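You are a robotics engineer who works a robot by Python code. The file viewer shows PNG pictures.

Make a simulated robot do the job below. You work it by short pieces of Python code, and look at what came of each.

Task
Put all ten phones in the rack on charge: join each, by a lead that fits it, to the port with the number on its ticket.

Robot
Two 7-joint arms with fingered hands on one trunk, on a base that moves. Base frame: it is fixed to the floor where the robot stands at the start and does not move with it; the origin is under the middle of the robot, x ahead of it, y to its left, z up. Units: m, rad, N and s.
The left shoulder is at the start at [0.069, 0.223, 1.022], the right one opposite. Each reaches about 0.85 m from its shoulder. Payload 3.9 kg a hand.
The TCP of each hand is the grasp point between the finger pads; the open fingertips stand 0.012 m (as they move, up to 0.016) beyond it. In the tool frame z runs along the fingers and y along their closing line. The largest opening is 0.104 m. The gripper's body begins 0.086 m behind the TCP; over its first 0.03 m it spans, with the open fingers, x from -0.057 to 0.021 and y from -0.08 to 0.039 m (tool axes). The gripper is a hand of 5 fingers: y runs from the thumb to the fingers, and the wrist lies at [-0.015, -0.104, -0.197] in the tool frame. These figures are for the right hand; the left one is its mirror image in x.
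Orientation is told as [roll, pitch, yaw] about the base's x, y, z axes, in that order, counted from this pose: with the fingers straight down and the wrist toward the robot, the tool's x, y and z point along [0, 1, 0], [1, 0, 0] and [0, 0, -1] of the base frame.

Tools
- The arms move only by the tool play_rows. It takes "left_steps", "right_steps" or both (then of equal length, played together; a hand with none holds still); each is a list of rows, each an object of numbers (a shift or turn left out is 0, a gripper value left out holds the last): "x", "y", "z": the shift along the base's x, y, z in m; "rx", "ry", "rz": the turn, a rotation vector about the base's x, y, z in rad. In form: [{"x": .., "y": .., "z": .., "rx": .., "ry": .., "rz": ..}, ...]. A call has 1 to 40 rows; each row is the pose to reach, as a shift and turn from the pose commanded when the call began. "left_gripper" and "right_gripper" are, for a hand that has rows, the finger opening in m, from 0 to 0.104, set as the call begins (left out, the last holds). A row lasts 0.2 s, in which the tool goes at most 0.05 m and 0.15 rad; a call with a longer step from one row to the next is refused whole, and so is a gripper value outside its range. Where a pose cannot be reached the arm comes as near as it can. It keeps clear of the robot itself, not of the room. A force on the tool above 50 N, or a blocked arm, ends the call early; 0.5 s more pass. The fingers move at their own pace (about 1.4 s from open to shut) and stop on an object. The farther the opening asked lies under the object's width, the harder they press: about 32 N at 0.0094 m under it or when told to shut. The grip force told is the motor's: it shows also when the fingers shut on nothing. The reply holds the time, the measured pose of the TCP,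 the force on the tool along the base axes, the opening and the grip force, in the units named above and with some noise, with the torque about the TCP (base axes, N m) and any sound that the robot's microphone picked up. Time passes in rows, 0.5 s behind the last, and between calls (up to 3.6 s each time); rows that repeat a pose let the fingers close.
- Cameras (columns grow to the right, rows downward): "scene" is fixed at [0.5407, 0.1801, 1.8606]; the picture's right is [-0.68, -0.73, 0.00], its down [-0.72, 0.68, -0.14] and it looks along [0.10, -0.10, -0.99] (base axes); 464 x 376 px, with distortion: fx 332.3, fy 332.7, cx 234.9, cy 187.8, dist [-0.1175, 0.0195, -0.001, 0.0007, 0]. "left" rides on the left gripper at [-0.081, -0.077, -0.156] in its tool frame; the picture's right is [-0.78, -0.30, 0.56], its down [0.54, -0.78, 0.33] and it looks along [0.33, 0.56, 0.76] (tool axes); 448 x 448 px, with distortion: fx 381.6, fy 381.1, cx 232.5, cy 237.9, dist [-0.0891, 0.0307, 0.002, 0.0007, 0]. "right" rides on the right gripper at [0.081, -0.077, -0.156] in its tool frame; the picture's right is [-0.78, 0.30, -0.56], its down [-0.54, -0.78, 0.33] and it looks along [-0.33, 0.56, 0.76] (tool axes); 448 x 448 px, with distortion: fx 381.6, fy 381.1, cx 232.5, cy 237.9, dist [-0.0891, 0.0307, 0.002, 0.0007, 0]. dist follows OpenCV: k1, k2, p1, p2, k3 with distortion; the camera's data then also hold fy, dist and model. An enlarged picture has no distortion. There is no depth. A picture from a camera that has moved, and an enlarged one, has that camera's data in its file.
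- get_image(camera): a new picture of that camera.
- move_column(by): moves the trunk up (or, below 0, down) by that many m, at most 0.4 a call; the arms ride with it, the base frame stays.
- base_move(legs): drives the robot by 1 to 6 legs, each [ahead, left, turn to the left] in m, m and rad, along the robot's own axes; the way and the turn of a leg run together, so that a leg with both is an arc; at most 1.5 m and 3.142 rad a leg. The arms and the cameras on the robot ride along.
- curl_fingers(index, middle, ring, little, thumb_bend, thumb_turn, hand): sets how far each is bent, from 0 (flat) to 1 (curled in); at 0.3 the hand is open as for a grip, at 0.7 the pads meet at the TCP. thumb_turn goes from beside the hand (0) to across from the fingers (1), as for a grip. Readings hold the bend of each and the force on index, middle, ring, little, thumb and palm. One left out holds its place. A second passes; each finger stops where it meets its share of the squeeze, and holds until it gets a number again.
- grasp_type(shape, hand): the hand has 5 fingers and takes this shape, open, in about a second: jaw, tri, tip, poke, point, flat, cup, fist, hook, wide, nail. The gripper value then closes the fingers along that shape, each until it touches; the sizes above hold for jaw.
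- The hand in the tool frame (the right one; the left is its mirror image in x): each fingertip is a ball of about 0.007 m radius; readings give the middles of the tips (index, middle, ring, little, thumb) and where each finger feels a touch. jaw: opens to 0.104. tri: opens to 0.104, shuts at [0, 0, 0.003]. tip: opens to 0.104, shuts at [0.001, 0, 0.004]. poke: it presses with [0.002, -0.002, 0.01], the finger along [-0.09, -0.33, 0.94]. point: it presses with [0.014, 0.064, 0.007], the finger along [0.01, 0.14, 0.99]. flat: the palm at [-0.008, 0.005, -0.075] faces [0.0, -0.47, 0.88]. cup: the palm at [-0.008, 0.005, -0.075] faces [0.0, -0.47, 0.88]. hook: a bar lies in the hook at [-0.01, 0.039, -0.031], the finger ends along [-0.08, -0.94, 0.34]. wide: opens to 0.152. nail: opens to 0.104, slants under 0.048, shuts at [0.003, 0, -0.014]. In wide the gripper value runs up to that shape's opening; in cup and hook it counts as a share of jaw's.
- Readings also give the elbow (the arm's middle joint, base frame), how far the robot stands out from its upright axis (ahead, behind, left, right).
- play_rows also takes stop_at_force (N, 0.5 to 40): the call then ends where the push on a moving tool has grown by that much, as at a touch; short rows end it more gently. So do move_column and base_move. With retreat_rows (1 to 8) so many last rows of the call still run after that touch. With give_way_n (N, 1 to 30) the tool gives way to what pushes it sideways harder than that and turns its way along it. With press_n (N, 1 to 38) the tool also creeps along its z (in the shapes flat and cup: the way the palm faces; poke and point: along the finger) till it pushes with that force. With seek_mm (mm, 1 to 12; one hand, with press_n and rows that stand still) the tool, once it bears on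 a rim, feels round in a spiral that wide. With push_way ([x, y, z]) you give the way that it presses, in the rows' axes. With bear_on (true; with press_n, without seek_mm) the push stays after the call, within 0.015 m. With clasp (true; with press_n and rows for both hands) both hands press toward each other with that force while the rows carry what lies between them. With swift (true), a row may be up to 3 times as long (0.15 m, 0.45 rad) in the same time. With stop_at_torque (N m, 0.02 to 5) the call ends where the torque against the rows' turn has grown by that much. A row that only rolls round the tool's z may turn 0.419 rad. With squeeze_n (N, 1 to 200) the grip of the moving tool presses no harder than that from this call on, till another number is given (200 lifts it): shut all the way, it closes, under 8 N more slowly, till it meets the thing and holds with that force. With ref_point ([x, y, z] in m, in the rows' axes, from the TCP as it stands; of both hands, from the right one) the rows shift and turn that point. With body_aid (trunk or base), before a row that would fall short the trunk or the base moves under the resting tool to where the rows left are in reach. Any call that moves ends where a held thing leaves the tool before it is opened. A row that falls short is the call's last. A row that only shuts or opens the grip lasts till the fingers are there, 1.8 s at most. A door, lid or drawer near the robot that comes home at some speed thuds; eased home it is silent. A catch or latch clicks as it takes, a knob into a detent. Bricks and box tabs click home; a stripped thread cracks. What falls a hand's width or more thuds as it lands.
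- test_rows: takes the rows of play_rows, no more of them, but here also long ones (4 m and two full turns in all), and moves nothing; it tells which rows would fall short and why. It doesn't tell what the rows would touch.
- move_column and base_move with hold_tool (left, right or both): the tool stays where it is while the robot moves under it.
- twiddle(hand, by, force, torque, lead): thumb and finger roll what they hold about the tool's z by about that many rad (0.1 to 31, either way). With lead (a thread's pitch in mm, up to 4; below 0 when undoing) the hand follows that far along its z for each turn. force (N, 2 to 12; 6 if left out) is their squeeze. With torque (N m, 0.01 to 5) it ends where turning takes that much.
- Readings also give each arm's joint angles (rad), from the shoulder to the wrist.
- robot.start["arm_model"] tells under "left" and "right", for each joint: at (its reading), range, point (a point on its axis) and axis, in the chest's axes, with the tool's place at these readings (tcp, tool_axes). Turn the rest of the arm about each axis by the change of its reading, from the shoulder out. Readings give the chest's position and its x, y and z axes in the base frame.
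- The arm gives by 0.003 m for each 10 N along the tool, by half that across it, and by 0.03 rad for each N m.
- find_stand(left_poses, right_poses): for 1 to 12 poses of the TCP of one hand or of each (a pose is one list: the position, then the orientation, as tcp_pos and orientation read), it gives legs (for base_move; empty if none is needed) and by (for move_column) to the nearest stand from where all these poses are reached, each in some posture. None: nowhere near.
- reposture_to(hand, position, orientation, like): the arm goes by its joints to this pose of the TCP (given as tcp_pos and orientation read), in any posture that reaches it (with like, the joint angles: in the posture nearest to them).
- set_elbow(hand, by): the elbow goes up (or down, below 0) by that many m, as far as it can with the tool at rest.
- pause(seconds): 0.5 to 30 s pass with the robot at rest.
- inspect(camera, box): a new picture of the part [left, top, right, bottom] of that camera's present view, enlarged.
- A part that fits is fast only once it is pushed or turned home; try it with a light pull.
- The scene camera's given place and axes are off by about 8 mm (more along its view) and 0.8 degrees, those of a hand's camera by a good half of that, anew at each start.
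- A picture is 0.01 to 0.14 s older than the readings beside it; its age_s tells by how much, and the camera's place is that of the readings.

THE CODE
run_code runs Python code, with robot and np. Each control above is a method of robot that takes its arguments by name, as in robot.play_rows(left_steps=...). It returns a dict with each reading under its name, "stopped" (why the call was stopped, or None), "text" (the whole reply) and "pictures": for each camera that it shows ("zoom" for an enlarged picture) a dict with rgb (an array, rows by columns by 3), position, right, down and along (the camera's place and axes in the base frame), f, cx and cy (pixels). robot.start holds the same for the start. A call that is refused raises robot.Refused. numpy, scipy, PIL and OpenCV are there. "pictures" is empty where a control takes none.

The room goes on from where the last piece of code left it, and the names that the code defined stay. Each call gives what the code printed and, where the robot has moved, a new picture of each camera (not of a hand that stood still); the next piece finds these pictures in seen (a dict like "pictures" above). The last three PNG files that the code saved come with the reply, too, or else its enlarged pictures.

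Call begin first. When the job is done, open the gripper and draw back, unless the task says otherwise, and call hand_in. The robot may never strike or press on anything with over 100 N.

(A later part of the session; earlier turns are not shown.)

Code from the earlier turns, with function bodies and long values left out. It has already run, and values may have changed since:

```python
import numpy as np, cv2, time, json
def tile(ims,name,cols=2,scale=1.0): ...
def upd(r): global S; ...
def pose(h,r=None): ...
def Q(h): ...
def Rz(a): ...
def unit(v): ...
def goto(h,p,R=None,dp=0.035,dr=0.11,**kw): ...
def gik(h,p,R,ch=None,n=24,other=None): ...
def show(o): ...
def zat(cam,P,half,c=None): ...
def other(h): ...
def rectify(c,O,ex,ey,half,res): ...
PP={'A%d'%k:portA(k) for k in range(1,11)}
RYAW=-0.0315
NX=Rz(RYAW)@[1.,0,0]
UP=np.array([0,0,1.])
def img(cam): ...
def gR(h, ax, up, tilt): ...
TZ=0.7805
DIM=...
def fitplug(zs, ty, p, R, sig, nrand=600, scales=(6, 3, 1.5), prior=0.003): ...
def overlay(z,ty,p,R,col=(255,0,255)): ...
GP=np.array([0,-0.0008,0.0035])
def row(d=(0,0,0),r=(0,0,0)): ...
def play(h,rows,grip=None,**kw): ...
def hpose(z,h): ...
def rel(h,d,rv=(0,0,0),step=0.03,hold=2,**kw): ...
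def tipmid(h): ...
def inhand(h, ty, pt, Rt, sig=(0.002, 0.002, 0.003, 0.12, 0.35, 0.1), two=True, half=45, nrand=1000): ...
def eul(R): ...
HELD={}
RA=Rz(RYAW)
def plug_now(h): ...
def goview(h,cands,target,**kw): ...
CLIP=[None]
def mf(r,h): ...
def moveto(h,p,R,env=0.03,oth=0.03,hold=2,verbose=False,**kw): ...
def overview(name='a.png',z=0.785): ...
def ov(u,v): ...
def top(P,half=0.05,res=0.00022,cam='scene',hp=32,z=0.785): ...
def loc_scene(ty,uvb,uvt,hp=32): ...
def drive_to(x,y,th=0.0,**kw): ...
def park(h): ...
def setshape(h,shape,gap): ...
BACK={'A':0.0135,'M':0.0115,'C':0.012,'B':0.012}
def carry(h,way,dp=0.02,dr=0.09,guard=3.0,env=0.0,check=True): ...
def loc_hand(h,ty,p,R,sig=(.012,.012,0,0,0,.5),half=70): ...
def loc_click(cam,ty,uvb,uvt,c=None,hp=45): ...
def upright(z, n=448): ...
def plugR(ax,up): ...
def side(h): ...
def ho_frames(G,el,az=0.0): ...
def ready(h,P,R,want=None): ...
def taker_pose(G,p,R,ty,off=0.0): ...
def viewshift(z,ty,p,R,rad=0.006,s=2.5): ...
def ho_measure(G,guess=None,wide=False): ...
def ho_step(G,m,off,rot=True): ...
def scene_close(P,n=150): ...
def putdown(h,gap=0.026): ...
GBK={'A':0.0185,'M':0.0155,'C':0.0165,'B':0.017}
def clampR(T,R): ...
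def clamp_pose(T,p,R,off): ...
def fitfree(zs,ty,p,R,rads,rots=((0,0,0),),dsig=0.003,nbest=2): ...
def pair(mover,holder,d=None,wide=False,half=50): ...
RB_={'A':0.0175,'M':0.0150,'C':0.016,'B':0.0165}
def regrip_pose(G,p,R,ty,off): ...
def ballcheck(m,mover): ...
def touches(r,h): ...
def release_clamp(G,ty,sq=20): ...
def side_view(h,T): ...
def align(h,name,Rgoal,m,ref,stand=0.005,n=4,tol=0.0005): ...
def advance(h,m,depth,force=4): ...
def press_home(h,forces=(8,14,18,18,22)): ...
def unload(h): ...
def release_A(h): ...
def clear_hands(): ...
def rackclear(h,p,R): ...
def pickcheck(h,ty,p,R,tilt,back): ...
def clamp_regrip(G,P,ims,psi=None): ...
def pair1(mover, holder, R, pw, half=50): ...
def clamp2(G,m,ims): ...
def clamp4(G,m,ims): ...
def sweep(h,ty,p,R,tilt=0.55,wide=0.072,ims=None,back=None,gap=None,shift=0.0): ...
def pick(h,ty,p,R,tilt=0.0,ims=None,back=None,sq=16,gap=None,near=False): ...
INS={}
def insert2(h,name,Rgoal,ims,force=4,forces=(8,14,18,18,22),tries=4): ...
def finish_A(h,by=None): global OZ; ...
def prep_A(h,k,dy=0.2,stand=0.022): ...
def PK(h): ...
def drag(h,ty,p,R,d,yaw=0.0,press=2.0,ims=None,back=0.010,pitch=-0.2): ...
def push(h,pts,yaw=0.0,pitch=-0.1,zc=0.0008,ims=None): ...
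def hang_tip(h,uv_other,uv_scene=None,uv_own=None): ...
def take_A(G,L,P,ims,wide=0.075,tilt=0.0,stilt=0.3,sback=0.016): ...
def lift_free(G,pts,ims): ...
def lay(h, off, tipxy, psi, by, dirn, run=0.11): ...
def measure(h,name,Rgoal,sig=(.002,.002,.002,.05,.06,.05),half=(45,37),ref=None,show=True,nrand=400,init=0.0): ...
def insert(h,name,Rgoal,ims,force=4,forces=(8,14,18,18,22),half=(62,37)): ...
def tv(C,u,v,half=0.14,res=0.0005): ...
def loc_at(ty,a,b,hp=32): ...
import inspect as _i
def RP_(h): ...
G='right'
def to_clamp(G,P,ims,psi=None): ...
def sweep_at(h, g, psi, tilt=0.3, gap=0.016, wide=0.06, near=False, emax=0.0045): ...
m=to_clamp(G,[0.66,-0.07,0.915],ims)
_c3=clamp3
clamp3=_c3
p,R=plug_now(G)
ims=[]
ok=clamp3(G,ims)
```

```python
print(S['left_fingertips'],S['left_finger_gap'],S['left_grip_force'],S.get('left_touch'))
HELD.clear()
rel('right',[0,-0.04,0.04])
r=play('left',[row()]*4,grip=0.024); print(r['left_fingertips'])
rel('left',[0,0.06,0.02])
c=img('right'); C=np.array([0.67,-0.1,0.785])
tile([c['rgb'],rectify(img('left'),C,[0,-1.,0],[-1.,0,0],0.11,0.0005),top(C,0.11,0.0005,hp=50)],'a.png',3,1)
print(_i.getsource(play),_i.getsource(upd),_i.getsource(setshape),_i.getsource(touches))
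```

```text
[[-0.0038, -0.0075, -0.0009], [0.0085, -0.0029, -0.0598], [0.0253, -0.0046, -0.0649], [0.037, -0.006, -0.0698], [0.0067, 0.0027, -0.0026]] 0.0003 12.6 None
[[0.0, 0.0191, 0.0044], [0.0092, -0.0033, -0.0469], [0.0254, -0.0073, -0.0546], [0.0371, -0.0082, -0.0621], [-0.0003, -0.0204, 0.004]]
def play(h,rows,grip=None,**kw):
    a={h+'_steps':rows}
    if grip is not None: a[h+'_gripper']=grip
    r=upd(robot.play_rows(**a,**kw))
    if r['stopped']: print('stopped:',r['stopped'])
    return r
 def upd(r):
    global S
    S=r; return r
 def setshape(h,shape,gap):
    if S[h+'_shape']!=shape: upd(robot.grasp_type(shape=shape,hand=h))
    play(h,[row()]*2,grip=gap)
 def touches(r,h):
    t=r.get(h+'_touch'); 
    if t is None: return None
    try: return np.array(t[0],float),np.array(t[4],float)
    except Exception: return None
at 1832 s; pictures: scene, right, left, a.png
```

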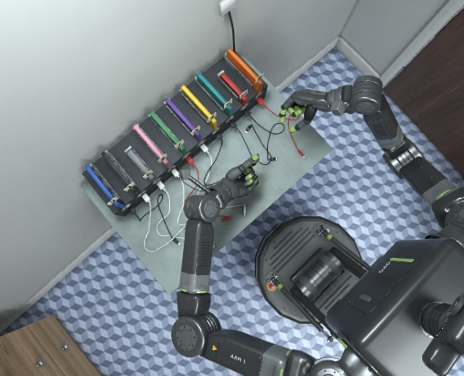

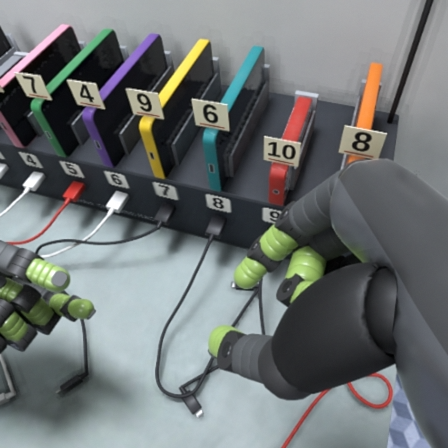

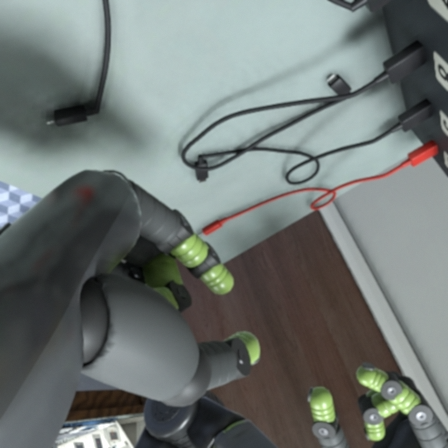

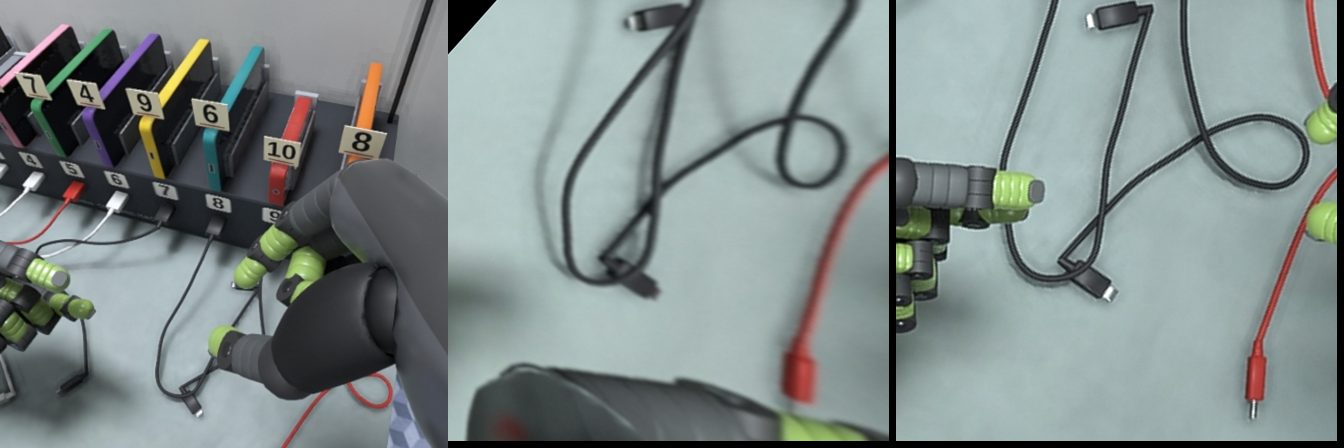

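```python
for t in 'MC':
    d=DIM[t]; DIM[t+'v']=[d[0],d[2],d[1],d[3],d[5],d[4]]; GBK[t+'v']=GBK[t]; RB_[t+'v']=RB_[t]; BACK[t+'v']=BACK[t]
clear_hands(); drive_to(0.17,0.08); im,OZ=overview()
L=loc_scene('Mv',(729,400),(715,420)); L2=loc_scene('M',(729,400),(715,420)); tile([L[2],L2[2]],'b.png',2,2)
psi=np.arctan2(L[1][1,0],L[1][0,0])
for tilt in (0.3,0.5,0.75):
    Rg=gR('right',L[1][:,0],UP,tilt); g=L[0]-0.013*L[1][:,0]; g[2]=TZ+0.009
    print(tilt,rackclear('right',g-Rg@GP,Rg)); show(gik('right',g-Rg@GP,Rg,n=10)[:3])
```

```text
parked True [ 1.18  1.79 -1.13  2.08  1.7  -0.91 -0.06] [ 0.08  0.93  0.56  2.11  1.26 -1.71 -0.11]
base [0.1746, 0.0758, 0.01]
Mv [0.612  0.0343 0.786 ] psi 156 fit 0.47
M [0.6152 0.0357 0.7838] psi 137 fit 0.54
0.3 (0.1122, 10)
Traceback (most recent call last):
  File "code144", line 8, in <module>
    print(tilt,rackclear('right',g-Rg@GP,Rg)); show(gik('right',g-Rg@GP,Rg,n=10)[:3])
                                               ~~~~^^^^^^^^^^^^^^^^^^^^^^^^^^^^^^^^^^
  File "code8", line 36, in show
    def show(o): print('   q',o['q'].round(2),'m %.2f env %.3f body %.3f oth %.3f'%(o['m'],o['env'],o['body'],o['oth']),'el',o['el'].round(2))
                              ~^^^^^
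TypeError: list indices must be integers or slices, not str
at 1843 s; pictures: scene, right, left, a.png, b.png
```

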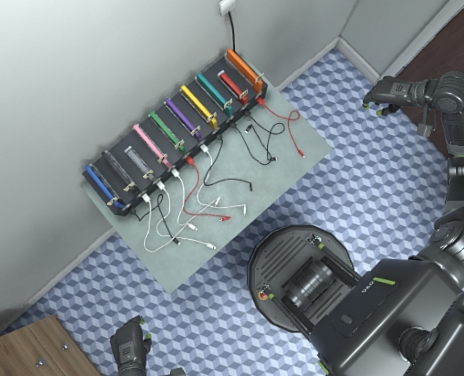

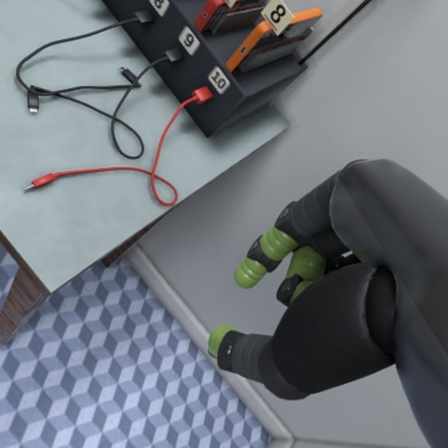

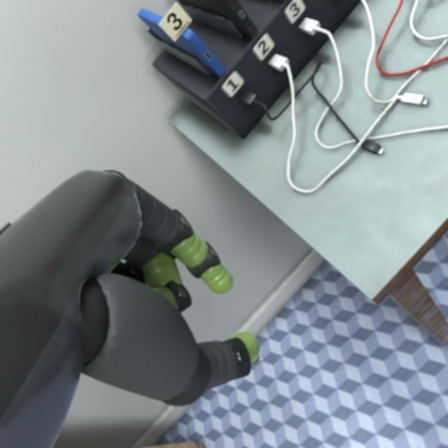

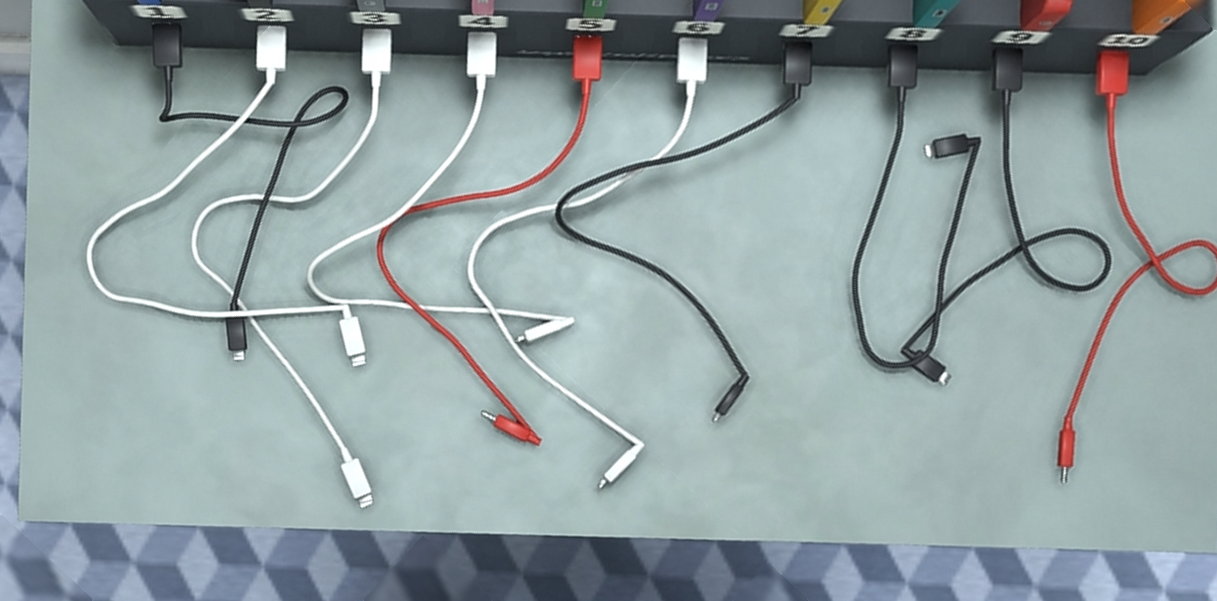

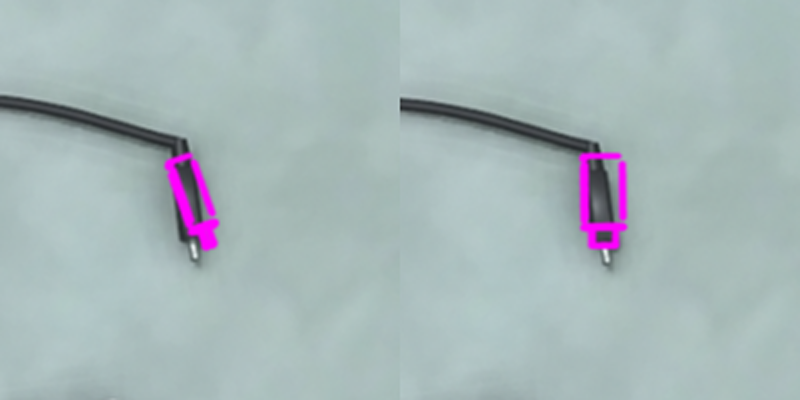

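```python
G='right'
a,b=ov(729,400),ov(715,420); ax=unit(b-a); p0=a+ax*0.01; p0[2]=TZ+0.0055; R0p=Rz(np.arctan2(ax[1],ax[0]))
for tilt in (0.5,0.75):
    Rg=gR(G,ax,UP,tilt); g=p0-0.013*ax; g[2]=TZ+0.009
    print(tilt,rackclear(G,g-Rg@GP,Rg)); [show(o) for o in gik(G,g-Rg@GP,Rg,n=10)[:3]]
Rg=gR(G,ax,UP,0.6); setshape(G,'tip',0.03)
r=moveto(G,g-Rg@GP+[0,0,0.03]-0.01*ax,Rg); print(Q(G))
z=zat(G,p0-0.008*ax,50); p,R,sc=fitplug([z],'Mv',p0,R0p,[.005,.005,0,0,0,.2],nrand=1500); print(p,np.degrees(np.arctan2(R[1,0],R[0,0])),sc)
tile([z['rgb'],overlay(z,'Mv',p,R)],'a.png',2,1)
```

```text
0.5 (0.1073, 10)
   q [ 1.09  0.61 -1.44  1.39  1.89 -0.81 -0.34] m 0.97 env 0.145 body 0.241 oth 1.000 el [ 0.44 -0.31  1.04]
   q [ 1.48  0.55 -2.08  1.39 -0.56  0.53  2.44] m 0.48 env 0.151 body 0.249 oth 1.000 el [ 0.48 -0.3   1.13]
0.75 (0.0782, 14)
   q [ 0.74  0.37 -0.71  1.14  1.61 -1.32 -0.41] m 0.68 env 0.101 body 0.170 oth 1.000 el [ 0.4  -0.25  0.95]
   q [ 0.92  0.5  -1.13  1.14  1.97 -1.1  -0.46] m 0.90 env 0.110 body 0.211 oth 1.000 el [ 0.43 -0.28  0.99]
   q [ 1.57 -0.35  2.5   1.14  1.76  1.48  1.53] m 0.05 env 0.119 body 0.161 oth 1.000 el [ 0.5  -0.04  1.15]
[ 0.639  0.272 -0.41   1.34   1.26  -1.51  -0.346]
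[0.6104 0.0402 0.786 ] 148.23277635455474 0.470058301162807
at 1848 s; pictures: scene, right, a.png
```

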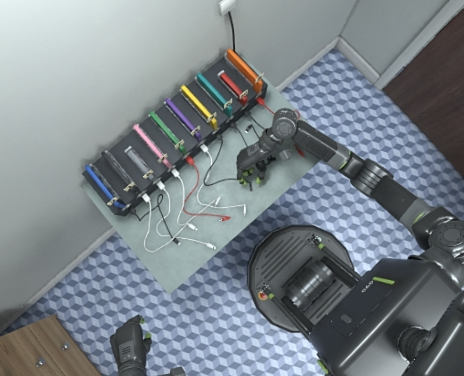

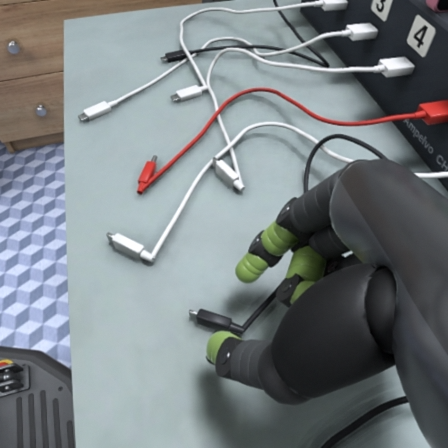

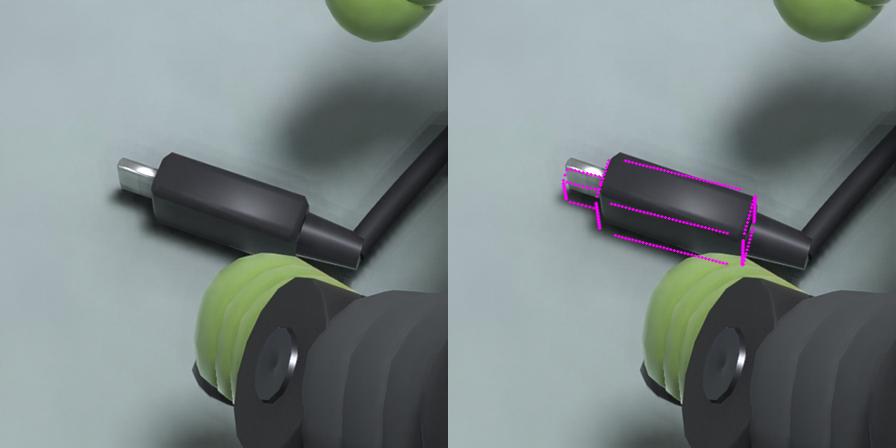

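```python
def bestfit(zs,ty,p,R,sig,n=3,nrand=700):
    o=(p,R,-1)
    for k in range(n):
        c=fitplug(zs,ty,o[0],o[1],np.array(sig)*(1 if k==0 else 0.45),nrand=nrand,scales=(6,3,1.5) if k==0 else (3,1.5),prior=0.001)
        if c[2]>o[2]: o=c
    return o
p,R,sc=bestfit([z],'Mv',p,R,[.003,.003,0,0,0,.1]); print(p,np.degrees(np.arctan2(R[1,0],R[0,0])),sc); ims=[overlay(z,'Mv',p,R)]
def fing(h,r=None):
    r=r or S; ft=np.array(r[h+'_fingertips']); t=touches(r,h)
    print('   gap %.1f grip %.1f'%(r[h+'_finger_gap']*1e3,r[h+'_grip_force']),'idx',(ft[0]*1e3).round(1),'th',(ft[4]*1e3).round(1),'F',r[h+'_finger forces'][0],r[h+'_finger forces'][4],'touch',None if t is None or t[0].ndim==0 or t[1].ndim==0 else ((t[0]*1e3).round(1),(t[1]*1e3).round(1)),mf(r,h).round(1))
Rg=gR(G,R[:,0],UP,0.7); g=p-0.013*R[:,0]; g[2]=TZ+0.009
play(G,[row()]*3,grip=0.018); goto(G,g-Rg@GP+[0,0,0.014],Rg,hold=3)
r=robot.play_rows(**{G+'_steps':[row([0,0,-0.002*k]) for k in range(1,12)]},stop_at_force=2.0); upd(r)
ph,Rh=pose(G); print('touch',(ph+Rh@GP-g)*1e3,r['stopped']); fing(G); ims.append(zat(G,p-0.008*R[:,0],50))
tile(ims,'a.png',2,1)
```

```text
[0.6104 0.0402 0.786 ] 148.2358131165983 0.4710356828394815
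touch [ 0.9477 -0.2567 -0.7747] stopped in row 10 (right hand): the force on the tool changed by as much as was asked; the commanded pose now lies on the row's line, as far along as the tool got
   gap 20.5 grip 0.0 idx [-0.1 16.3  4. ] th [  0.2 -16.7   2.9] F 0.0 0.0 touch None [-0.2  0.1  0.3]
at 1853 s; pictures: scene, right, a.png
```

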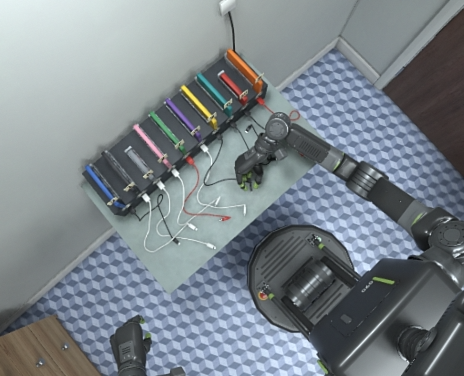

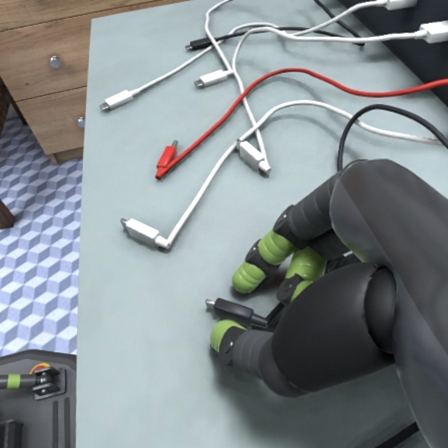

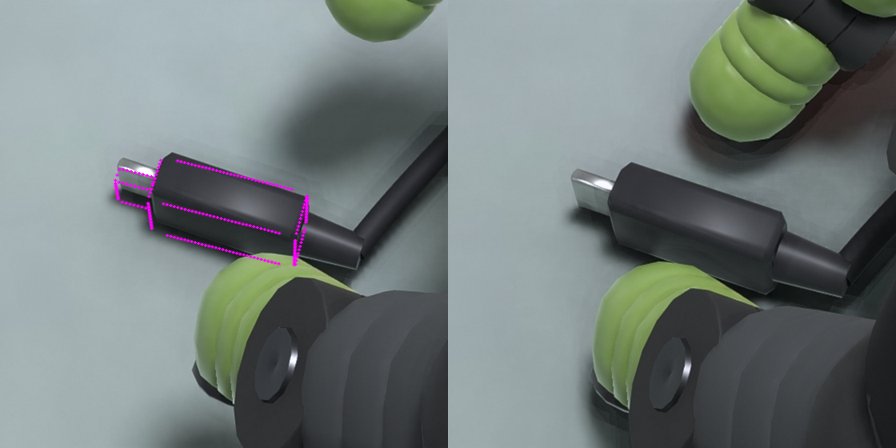

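```python
z=zat(G,p-0.008*R[:,0],50); ph,Rh=hpose(z,G)
p1,R1,sc=bestfit([z],'Mv',p,R,[.002,.002,0,0,0,.08]); print(sc,'tips in plug frame',R1.T@(ph+Rh@GP-p1)*1e3); ims=[overlay(z,'Mv',p1,R1)]
r=play(G,[row()]*6,grip=0.0,squeeze_n=6,press_n=2,push_way=[0,0,-1]); fing(G); print(R1.T@(pose(G)[0]+pose(G)[1]@GP-p1)*1e3); ims.append(zat(G,p-0.008*R[:,0],50))
r=play(G,[row()]*1,grip=0.0,squeeze_n=10); fing(G)
r=play(G,[row()]*4); fing(G); ims.append(zat(G,p-0.008*R[:,0],50))
tile(ims,'a.png',3,1)
```

```text
0.40436244882531613 tips in plug frame [-11.6105  -1.3029   3.9464]
   gap 4.3 grip 6.4 idx [2.3 9.7 4.1] th [ 0.4 -7.8  3.1] F 4.1 6.3 touch (array([2.9, 4.9, 4.4]), array([-0.9, -4.3,  5.2])) [ 0.1 -0.4  2.2]
[-13.3975  -0.1725   3.3185]
   gap 5.9 grip 9.3 idx [1.5 9.  2.2] th [ 1.2 -7.9  2.3] F 8.0 10.1 touch (array([2. , 4.1, 3.4]), array([-0.8, -3.8,  3.5])) [-0.2 -0.5  2.3]
   gap 5.3 grip 10.1 idx [1.3 8.9 2.7] th [ 1.4 -7.3  3. ] F 6.8 8.9 touch (array([1.3, 3.1, 2.8]), array([-1.1, -3.9,  4.9])) [-0.  -0.4  2. ]
at 1858 s; pictures: scene, right, a.png
```

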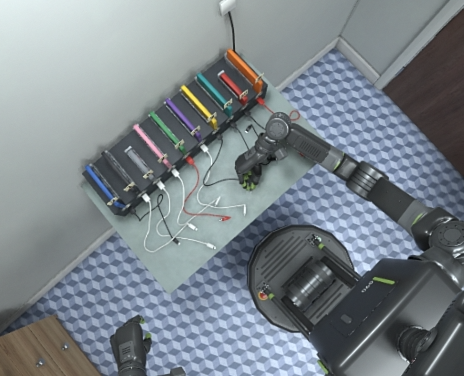

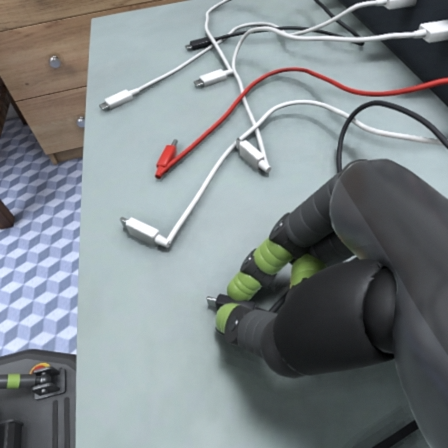

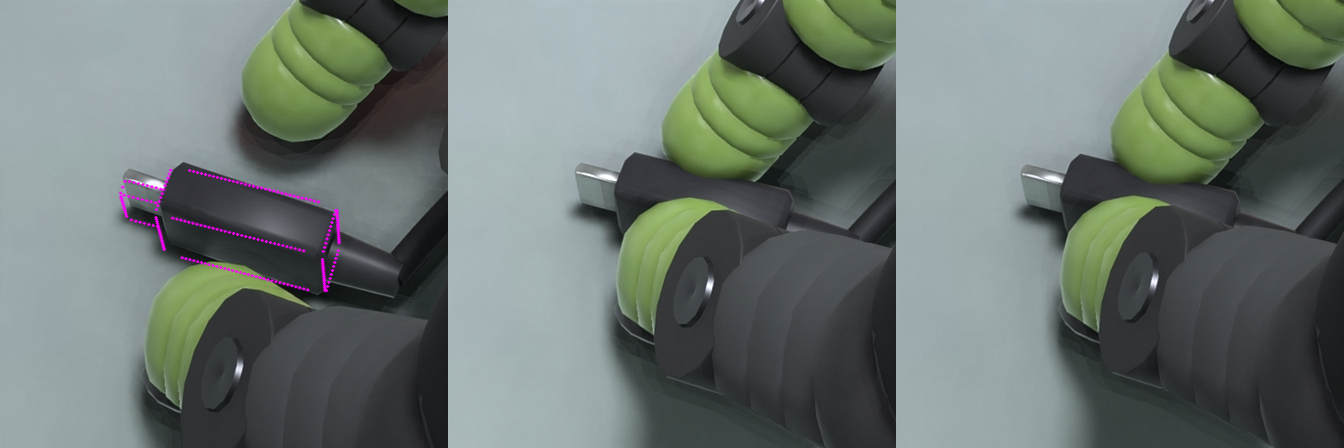

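```python
ims=[]; pc=lambda: pose(G)[0]+pose(G)[1]@(GP+[0.004,0,0.004])
r=rel(G,[0,0,0.01],step=0.003,hold=2); fing(G); ims.append(zat(G,pc(),50))
upd(robot.pause(seconds=3)); fing(G); ims.append(zat(G,pc(),50))
tile(ims,'a.png',3,1)
```

```text
gap 4.3 grip 4.5 idx [1.5 9.5 4.3] th [ 1.4 -7.3  3. ] F 3.7 3.8 touch (array([0.6, 3.9, 3.4]), array([ 0.9, -2. ,  3.4])) [-0.3  0.1 -0.3]
   gap 3.8 grip 4.6 idx [2.2 9.2 3.7] th [ 1.1 -8.3  3. ] F 3.5 3.4 touch (array([2.1, 4. , 3.7]), array([ 1.4, -3.1,  2.4])) [-0.  -0.2  0. ]
at 1862 s; pictures: scene, right, a.png
```

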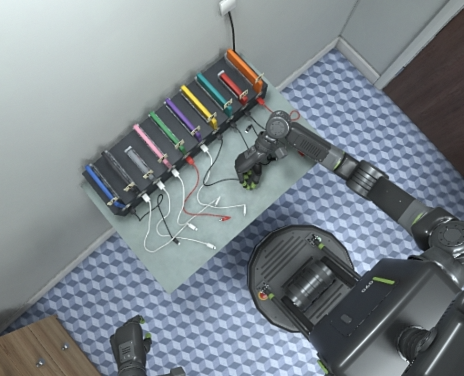

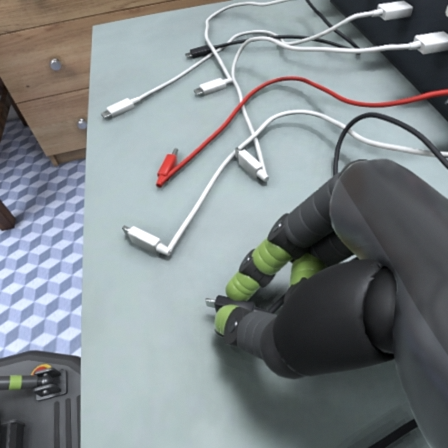

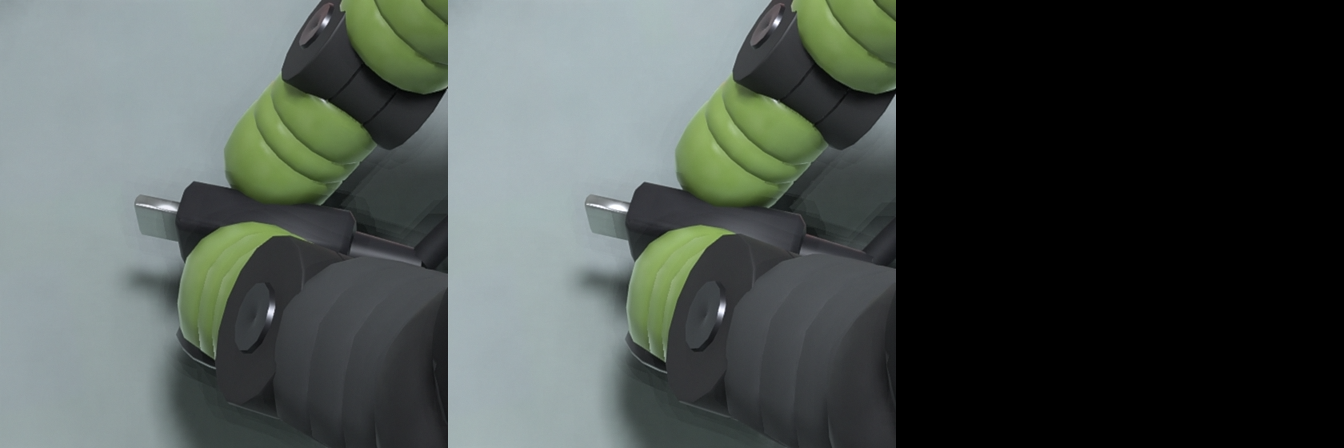

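```python
ims=[]
for sq in (8,12,16):
    r=play(G,[row()]*5,grip=0.0,squeeze_n=sq); fing(G); ims.append(zat(G,pc(),50))
    if touches(r,G) is None: break
upd(robot.pause(seconds=3)); fing(G); ims.append(zat(G,pc(),50))
tile(ims,'a.png',4,0.75)
```

```text
gap 5.6 grip 3.9 idx [1.1 8.7 3. ] th [ 1.1 -8.3  3. ] F 2.7 2.8 touch (array([1.1, 3.9, 4.3]), array([ 1.1, -2.8,  3.2])) [-0.   0.3  0.2]
   gap 4.4 grip 5.4 idx [1.7 9.3 4.1] th [ 1.1 -8.3  3. ] F 4.3 4.4 touch (array([0.6, 3.9, 4. ]), array([ 0.5, -2.8,  3.1])) [-0.2  0.1  0. ]
   gap 3.7 grip 6.8 idx [1.7 9.3 4.1] th [ 0.6 -8.1  2.8] F 6.0 6.0 touch (array([0.6, 4.6, 4.5]), array([ 0. , -2.3,  3.1])) [-0.1  0.1  0.1]
   gap 3.7 grip 7.3 idx [1.7 9.3 4.1] th [ 0.6 -8.1  2.8] F 6.0 6.2 touch (array([1. , 3.7, 3.6]), array([ 0. , -1.2,  3.2])) [ 0.1  0.1 -0. ]
at 1869 s; pictures: scene, a.png
```

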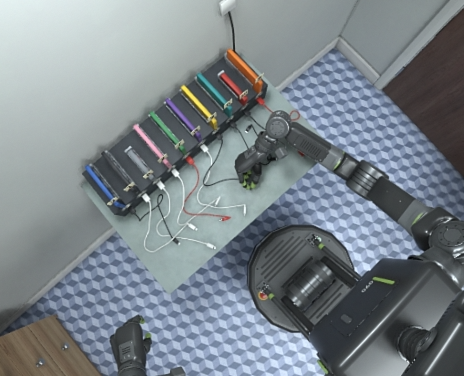

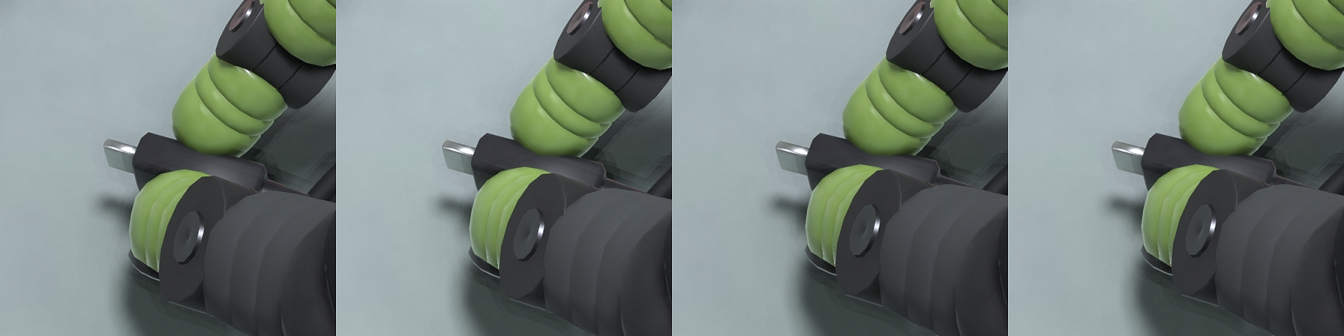

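```python
ims=[]
for sq in (22,28,34):
    r=play(G,[row()]*5,grip=0.0,squeeze_n=sq); fing(G); ims.append(zat(G,pc(),50))
    if touches(r,G) is None: break
upd(robot.pause(seconds=4)); fing(G); ims.append(zat(G,pc(),50))
tile(ims,'a.png',4,0.75)
```

```text
gap 4.0 grip 9.7 idx [0.5 7.7 4.5] th [ 0.6 -8.1  2.8] F 9.0 9.1 touch (array([1.4, 4.1, 3.5]), array([-0.3, -3.1,  3. ])) [-0.2  0.1  0.1]
   gap 4.6 grip 12.9 idx [1.4 8.7 3.3] th [ 0.2 -8.7  1.9] F 11.7 11.9 touch (array([0.9, 3.7, 2.9]), array([-0.2, -2.7,  2.9])) [-0.1 -0.2 -0.2]
stopped: stopped in row 5 (right hand): the held thing left the tool; the commanded pose is now the measured one
   gap 0.0 grip 17.6 idx [2.6 0.3 1.4] th [-6.7 -0.4  1.4] F 0.0 0.0 touch None [-0.5 -0.1  0.3]
   gap 2.0 grip 32.0 idx [  7.  -22.  -10.1] th [-3.9 15.6 -7.8] F 0.1 0.1 touch None [-0.1 -0.1 -0.1]
at 1876 s; pictures: scene, a.png
```

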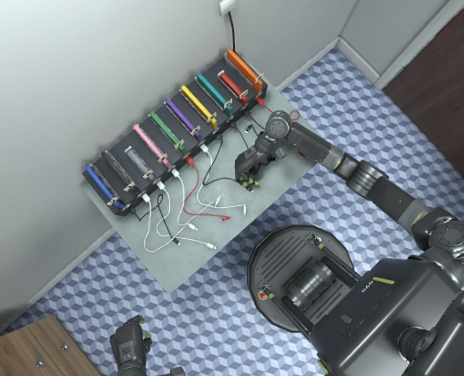

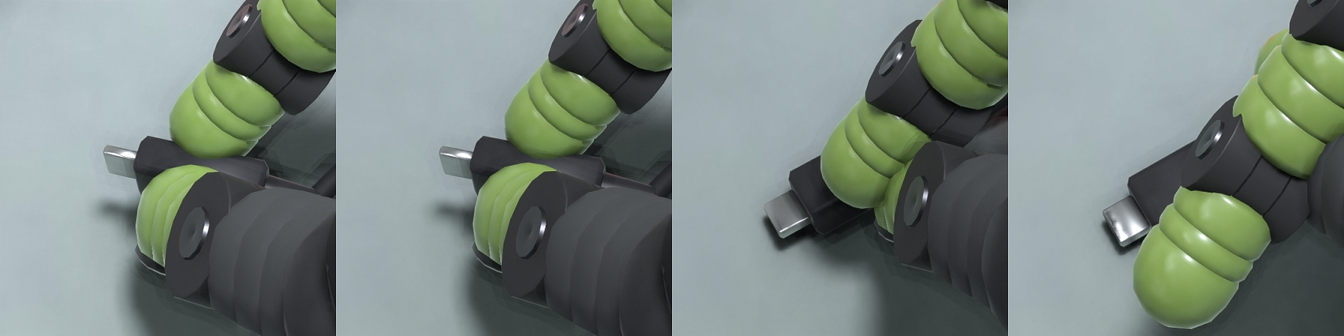

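```python
rel(G,[0,0,0.02]); r=play(G,[row()]*6,grip=0.03,squeeze_n=8); fing(G)
a,b=ov(619,466),ov(600,486); ax=unit(b-a); p0=a+ax*0.0106; p0[2]=TZ+0.006; R0p=Rz(np.arctan2(ax[1],ax[0]))
Rg=gR(G,ax,UP,0.7); g=p0-0.013*ax; g[2]=TZ+0.009
r=moveto(G,g-Rg@GP+[0,0,0.03]-0.012*ax,Rg); print(Q(G))
z=zat(G,p0-0.008*ax,50); p,R,sc=bestfit([z],'Cv',p0,R0p,[.005,.005,0,0,0,.2],nrand=1500); print(p,np.degrees(np.arctan2(R[1,0],R[0,0])),sc)
tile([z['rgb'],overlay(z,'Cv',p,R)],'a.png',2,1)
```

```text
gap 31.4 grip 0.1 idx [ 0.1 22.3  3.7] th [ -0.4 -23.5   3.2] F 0.0 0.1 touch None [-0.1 -0.   0. ]
[ 0.506  0.222 -0.449  1.525  1.185 -1.374 -0.082]
[0.5714 0.1071 0.7865] 133.7168761663393 0.5869016269231255
at 1880 s; pictures: scene, right, a.png
```

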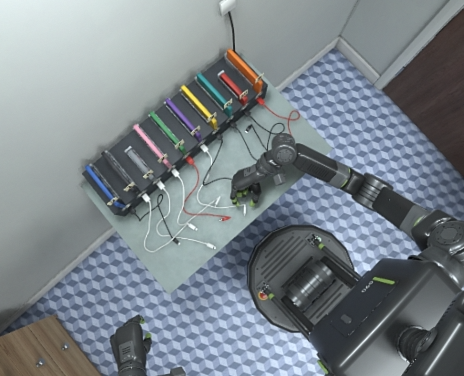

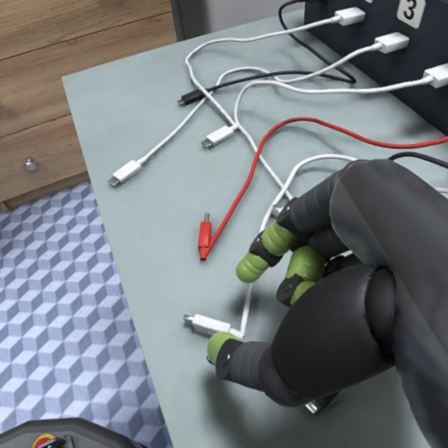

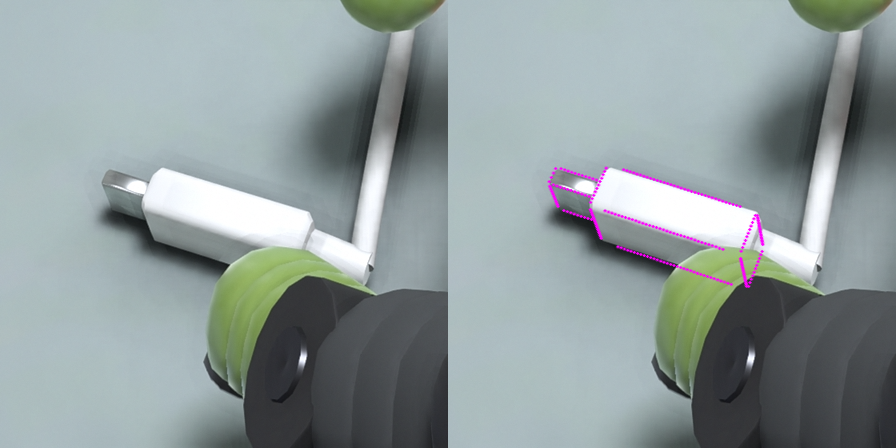

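```python
SQ={}
def set_grip(h,target,start=None,tol=1.0):
    sq=start or SQ.get(h,target)
    for k in range(5):
        r=play(h,[row()]*5,grip=0.0,squeeze_n=float(sq)); f=r[h+'_grip_force']; SQ[h]=sq
        if r['stopped'] or touches(r,h) is None: fing(h); return False
        if abs(f-target)<tol: break
        sq=float(np.clip(sq*min(target/max(f,1),1.6)*(0.97 if f<target else 1),2,30))
    print('  squeeze asked %.1f'%SQ[h]); fing(h); return True
def tip_pick(h,ty,p,R,ims,tilt=0.7,back=0.014,force=9.0):
    Rg=gR(h,R[:,0],UP,tilt); g=p-back*R[:,0]; g[2]=TZ+0.009
    if rackclear(h,g-Rg@GP,Rg)[0]<0.008: print('too near the rack'); return False
    setshape(h,'tip',DIM[ty][1]+0.011); goto(h,g-Rg@GP+[0,0,0.012],Rg,hold=3)
    r=upd(robot.play_rows(**{h+'_steps':[row([0,0,-0.002*k]) for k in range(1,12)]},stop_at_force=2.0))
    ph,Rh=pose(h); e=(ph+Rh@GP-g)[2]; print('  touch %.1f'%(e*1e3),bool(r['stopped']))
    z=zat(h,p-0.008*R[:,0],50); ph,Rh=hpose(z,h)
    p1,R1,sc=bestfit([z],ty,p,R,[.002,.002,0,0,0,.06],n=2); t=R1.T@(ph+Rh@GP-p1); print('  fit %.2f'%sc,'tips in plug frame',(t*1e3).round(1)); ims.append(overlay(z,ty,p1,R1))
    if not r['stopped'] or e>0.002 or abs(t[1])>0.003 or abs(t[0]+back)>0.003: return False
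    r=play(h,[row()]*6,grip=0.0,squeeze_n=6,press_n=2,push_way=[0,0,-1]); fing(h); SQ[h]=6
    ph,Rh=pose(h); Rt0=Rh.T@R1; pt0=Rh.T@(p1-ph); pt0[1]+=(R1.T@(ph+Rh@tipmid(h)-p1))[1]*np.sign(Rt0[1,1])
    r=rel(h,[0,0,0.008],step=0.003,hold=1)
    if r['stopped'] or not set_grip(h,force,start=9): return False
    pt,Rt,sc,im,_=inhand(h,ty,pt0,Rt0,sig=(.002,.001,.002,.06,.1,.06),two=False,nrand=700); ims+=im
    print('  in hand',(Rt0.T@(pt-pt0)*1e3).round(1),eul(Rt0.T@Rt),'fit %.2f'%sc)
    HELD[h]=dict(ty=ty,pt=pt,Rt=Rt,pt0=pt0,Rt0=Rt0); return True
ims=[]; ok=tip_pick(G,'Cv',p,R,ims); print(ok); tile(ims,'a.png',2,1)
```

```text
touch 0.6 True
  fit 0.64 tips in plug frame [-10.4   4.3   3.8]
False
at 1885 s; pictures: scene, right, a.png
```

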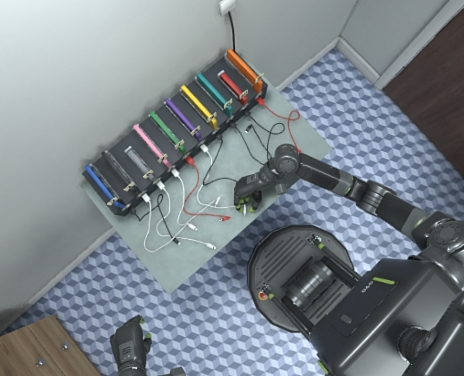

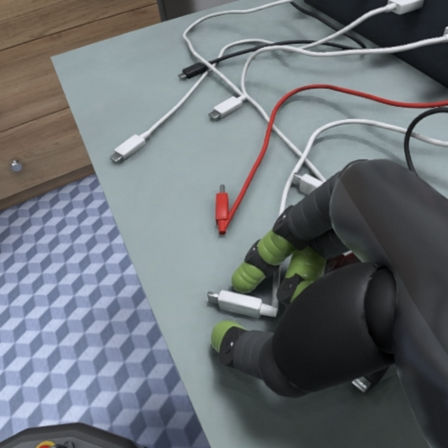

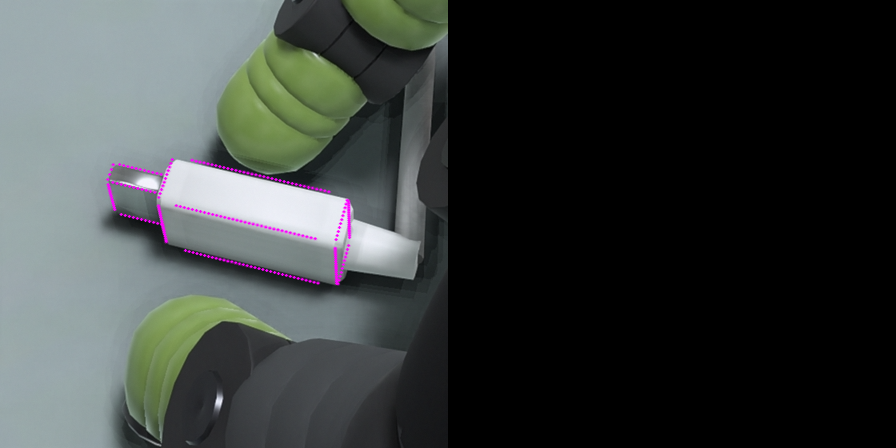

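```python
def tip_pick(h,ty,p,R,ims,tilt=0.7,back=0.014,force=9.0,landed=False):
    Rg=gR(h,R[:,0],UP,tilt); g=p-back*R[:,0]; g[2]=TZ+0.009
    if rackclear(h,g-Rg@GP,Rg)[0]<0.008: print('too near the rack'); return False
    if not landed:
        setshape(h,'tip',DIM[ty][1]+0.013); goto(h,g-Rg@GP+[0,0,0.016],Rg,hold=4)
    for k in range(4):
        z=zat(h,p-0.008*R[:,0],50); ph,Rh=hpose(z,h)
        p,R,sc=bestfit([z],ty,p,R,[.004,.004,0,0,0,.08],n=2); t=R.T@(ph+Rh@GP-p); print('  fit %.2f'%sc,'tips in plug frame',(t*1e3).round(1)); im=overlay(z,ty,p,R)
        if sc<0.3: ims.append(im); return False
        d=R@[-back-t[0],-t[1],0]
        if landed and np.linalg.norm(d)<0.0017: break
        if k==3: ims.append(im); return False
        hz=(ph+Rh@GP)[2]-g[2]
        if hz<0.002: rel(h,[0,0,0.003],hold=1)
        rel(h,d*0.9,hold=3)
        r=upd(robot.play_rows(**{h+'_steps':[row([0,0,-0.002*k]) for k in range(1,14)]},stop_at_force=2.0))
        ph,Rh=pose(h); e=(ph+Rh@GP-g)[2]; print('  touch %.1f'%(e*1e3),bool(r['stopped'])); landed=True
        if not r['stopped'] or e>0.0025: ims.append(zat(h,p,60)); return False
    ims.append(im)
    r=play(h,[row()]*6,grip=0.0,squeeze_n=6,press_n=2,push_way=[0,0,-1]); fing(h); SQ[h]=6
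    ph,Rh=pose(h); Rt0=Rh.T@R; pt0=Rh.T@(p-ph); pt0[1]+=(R.T@(ph+Rh@tipmid(h)-p))[1]*np.sign(Rt0[1,1])
    r=rel(h,[0,0,0.008],step=0.003,hold=1)
    if r['stopped'] or not set_grip(h,force,start=9): return False
    pt,Rt,sc,im,_=inhand(h,ty,pt0,Rt0,sig=(.002,.001,.002,.06,.1,.06),two=False,nrand=700); ims+=im
    print('  in hand',(Rt0.T@(pt-pt0)*1e3).round(1),eul(Rt0.T@Rt),'fit %.2f'%sc)
    HELD[h]=dict(ty=ty,pt=pt,Rt=Rt,pt0=pt0,Rt0=Rt0); return True
ims=[]; ok=tip_pick(G,'Cv',p,R,ims,landed=True); print(ok); tile(ims,'a.png',2,1)
```

```text
fit 0.65 tips in plug frame [-10.4   4.3   3.8]
  touch -0.1 True
  fit 0.65 tips in plug frame [-14.1   0.6   4.6]
   gap 2.7 grip 3.0 idx [1.6 8.9 4.1] th [ 0.3 -9.   3.3] F 3.1 5.0 touch (array([1.5, 4.9, 3.8]), array([-1.7, -5.6,  6. ])) [-0.2 -0.3  1.8]
  squeeze asked 20.0
   gap 0.9 grip 9.1 idx [1.3 8.  4.1] th [ 1.3 -7.9  3.8] F 9.0 8.9 touch (array([1.1, 3. , 4.5]), array([ 1.6, -2.4,  3.1])) [0.1 0.1 0.1]
  in hand [-1.6  1.2 -1.2] [0.7 0.8 1.9] fit 0.39
True
at 1894 s; pictures: scene, right, a.png
```

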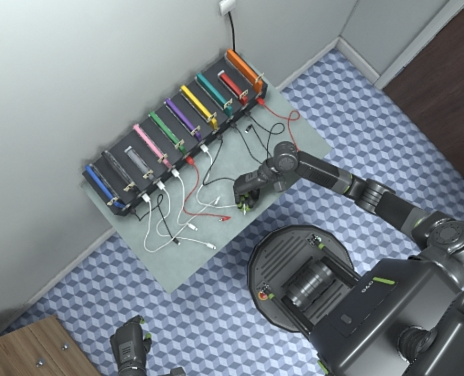

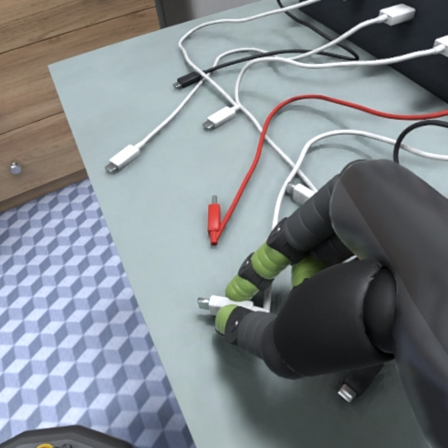

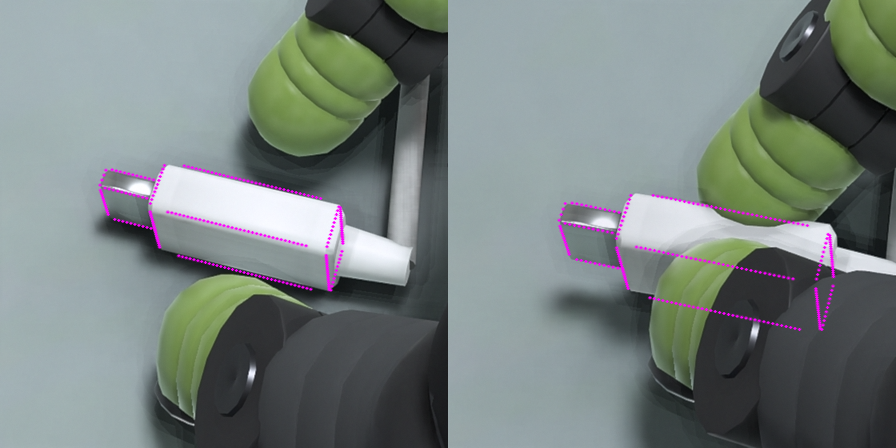

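```python
def view_P(h,T,cands=None):
    s=side(h)
    cands=cands or ([-0.14,0.27,0.03],[-0.15,0.32,0.04],[-0.16,0.38,0.06],[-0.16,0.45,0.08])
    return goview(other(h),[T+RA@[d[0],-s*d[1],d[2]] for d in cands],T,env=0.03) is not None
def prep_P(h,k,dy=0.2,stand=0.02,bx=0.17,guard=None):
    o=other(h); T=PP['P%d'%k]; s=side(h); l=DIM[HELD[h]['ty']][3]
    b0,by,t=S['robot x, y, heading']
    p0,Rp=plug_now(h); a0=np.arctan2(Rp[1,0],Rp[0,0]); a0=(a0*-s+0.6)%(2*np.pi)-0.6; a0*=-s
    if p0[2]<0.86:
        if carry(h,[(p0+[0,0,0.02],Rp),(np.r_[p0[:2]*0.7+0.3*np.array([0.70,T[1]]),0.87],Rz(a0*0.6+0.4*-s*1.2))],guard=3.0) is None: return False
    if abs(by-(T[1]-s*dy))>0.04 or abs(b0-bx)>0.04:
        if drive_to(bx,T[1]-s*dy,hold_tool=h) is None: return False
    p0,Rp=plug_now(h); a0=np.arctan2(Rp[1,0],Rp[0,0])
    way=[(T-0.10*NX+[0,0,0.0],Rz(RYAW+np.clip(a0,-0.5,0.5))),(T-(l+stand+0.015)*NX,RA),(T-(l+stand)*NX,RA)]
    if carry(h,way,guard=guard,env=0.008) is None: return False
    return view_P(h,T)
ok=prep_P(G,8); print(ok); fing(G)
```

```text
carry err 0.0000 m 0.61 env 0.033 arm 0.095 body 0.105 oth 0.402 n 8 q [ 0.39  0.4  -0.4   1.91  0.93 -1.18  0.53]
  F [ 0.4 -0.3  0.1] gap 0.0009 grip 8.7 [ 0.337  0.298 -0.293  1.92   0.885 -1.278  0.449] []
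base [0.1609, 0.1404, 0.002]
carry err 0.0000 m 0.25 env 0.042 arm 0.125 body 0.033 oth 0.435 n 23 q [ 0.64 -0.14 -0.27  1.5  -0.83 -1.67  1.92]
  F [ 0.2  0.3 -0. ] gap 0.0009 grip 9.6 [ 0.695  0.026 -0.459  1.511 -0.625 -1.796  2.054] []
view left [0.667 0.325 0.971] -0.65 (235, 90) err 0.0000 m 0.47 env 0.052 arm 0.069 body 0.168 oth 0.156 n 13 q [ 0.78  0.35 -0.79  0.92  2.27 -1.17 -0.39]
True
   gap 1.7 grip 9.0 idx [0.9 6.9 3.8] th [ 0.3 -9.3  3. ] F 8.6 8.8 touch (array([0.2, 2.8, 4.3]), array([ 0.5, -4.1,  2.8])) [ 0.1 -0.1  0.3]
at 1911 s; pictures: scene, right, left
```

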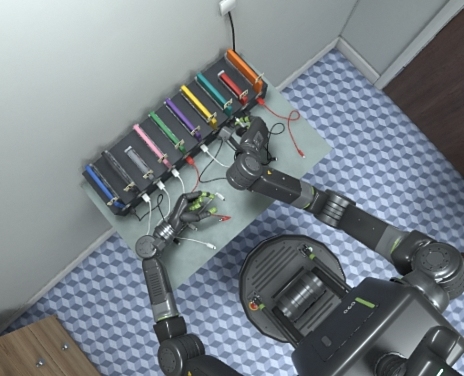

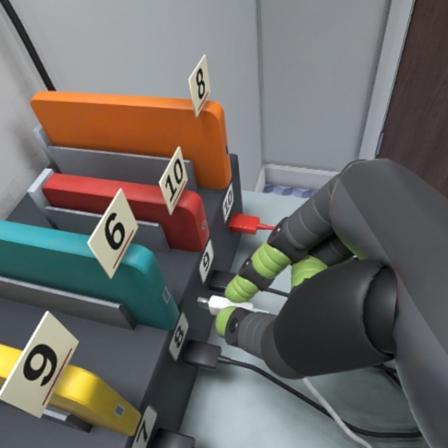

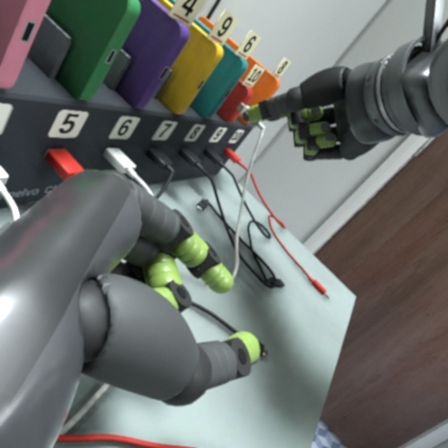

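```python
CLIP[0]=None
m=measure(G,'P8',RA,sig=(.003,.003,.004,.08,.1,.08),half=(55,37),nrand=1000,show=True,init=1); INS.update(ref=m['zb'],m=m)
```

```text
lock 0.86 0.65 fit 0.49 tip-port [-17.9  -0.7  -1.4] ang [-3.6 -1.  -0.5]
at 1911 s; pictures: a.png
```

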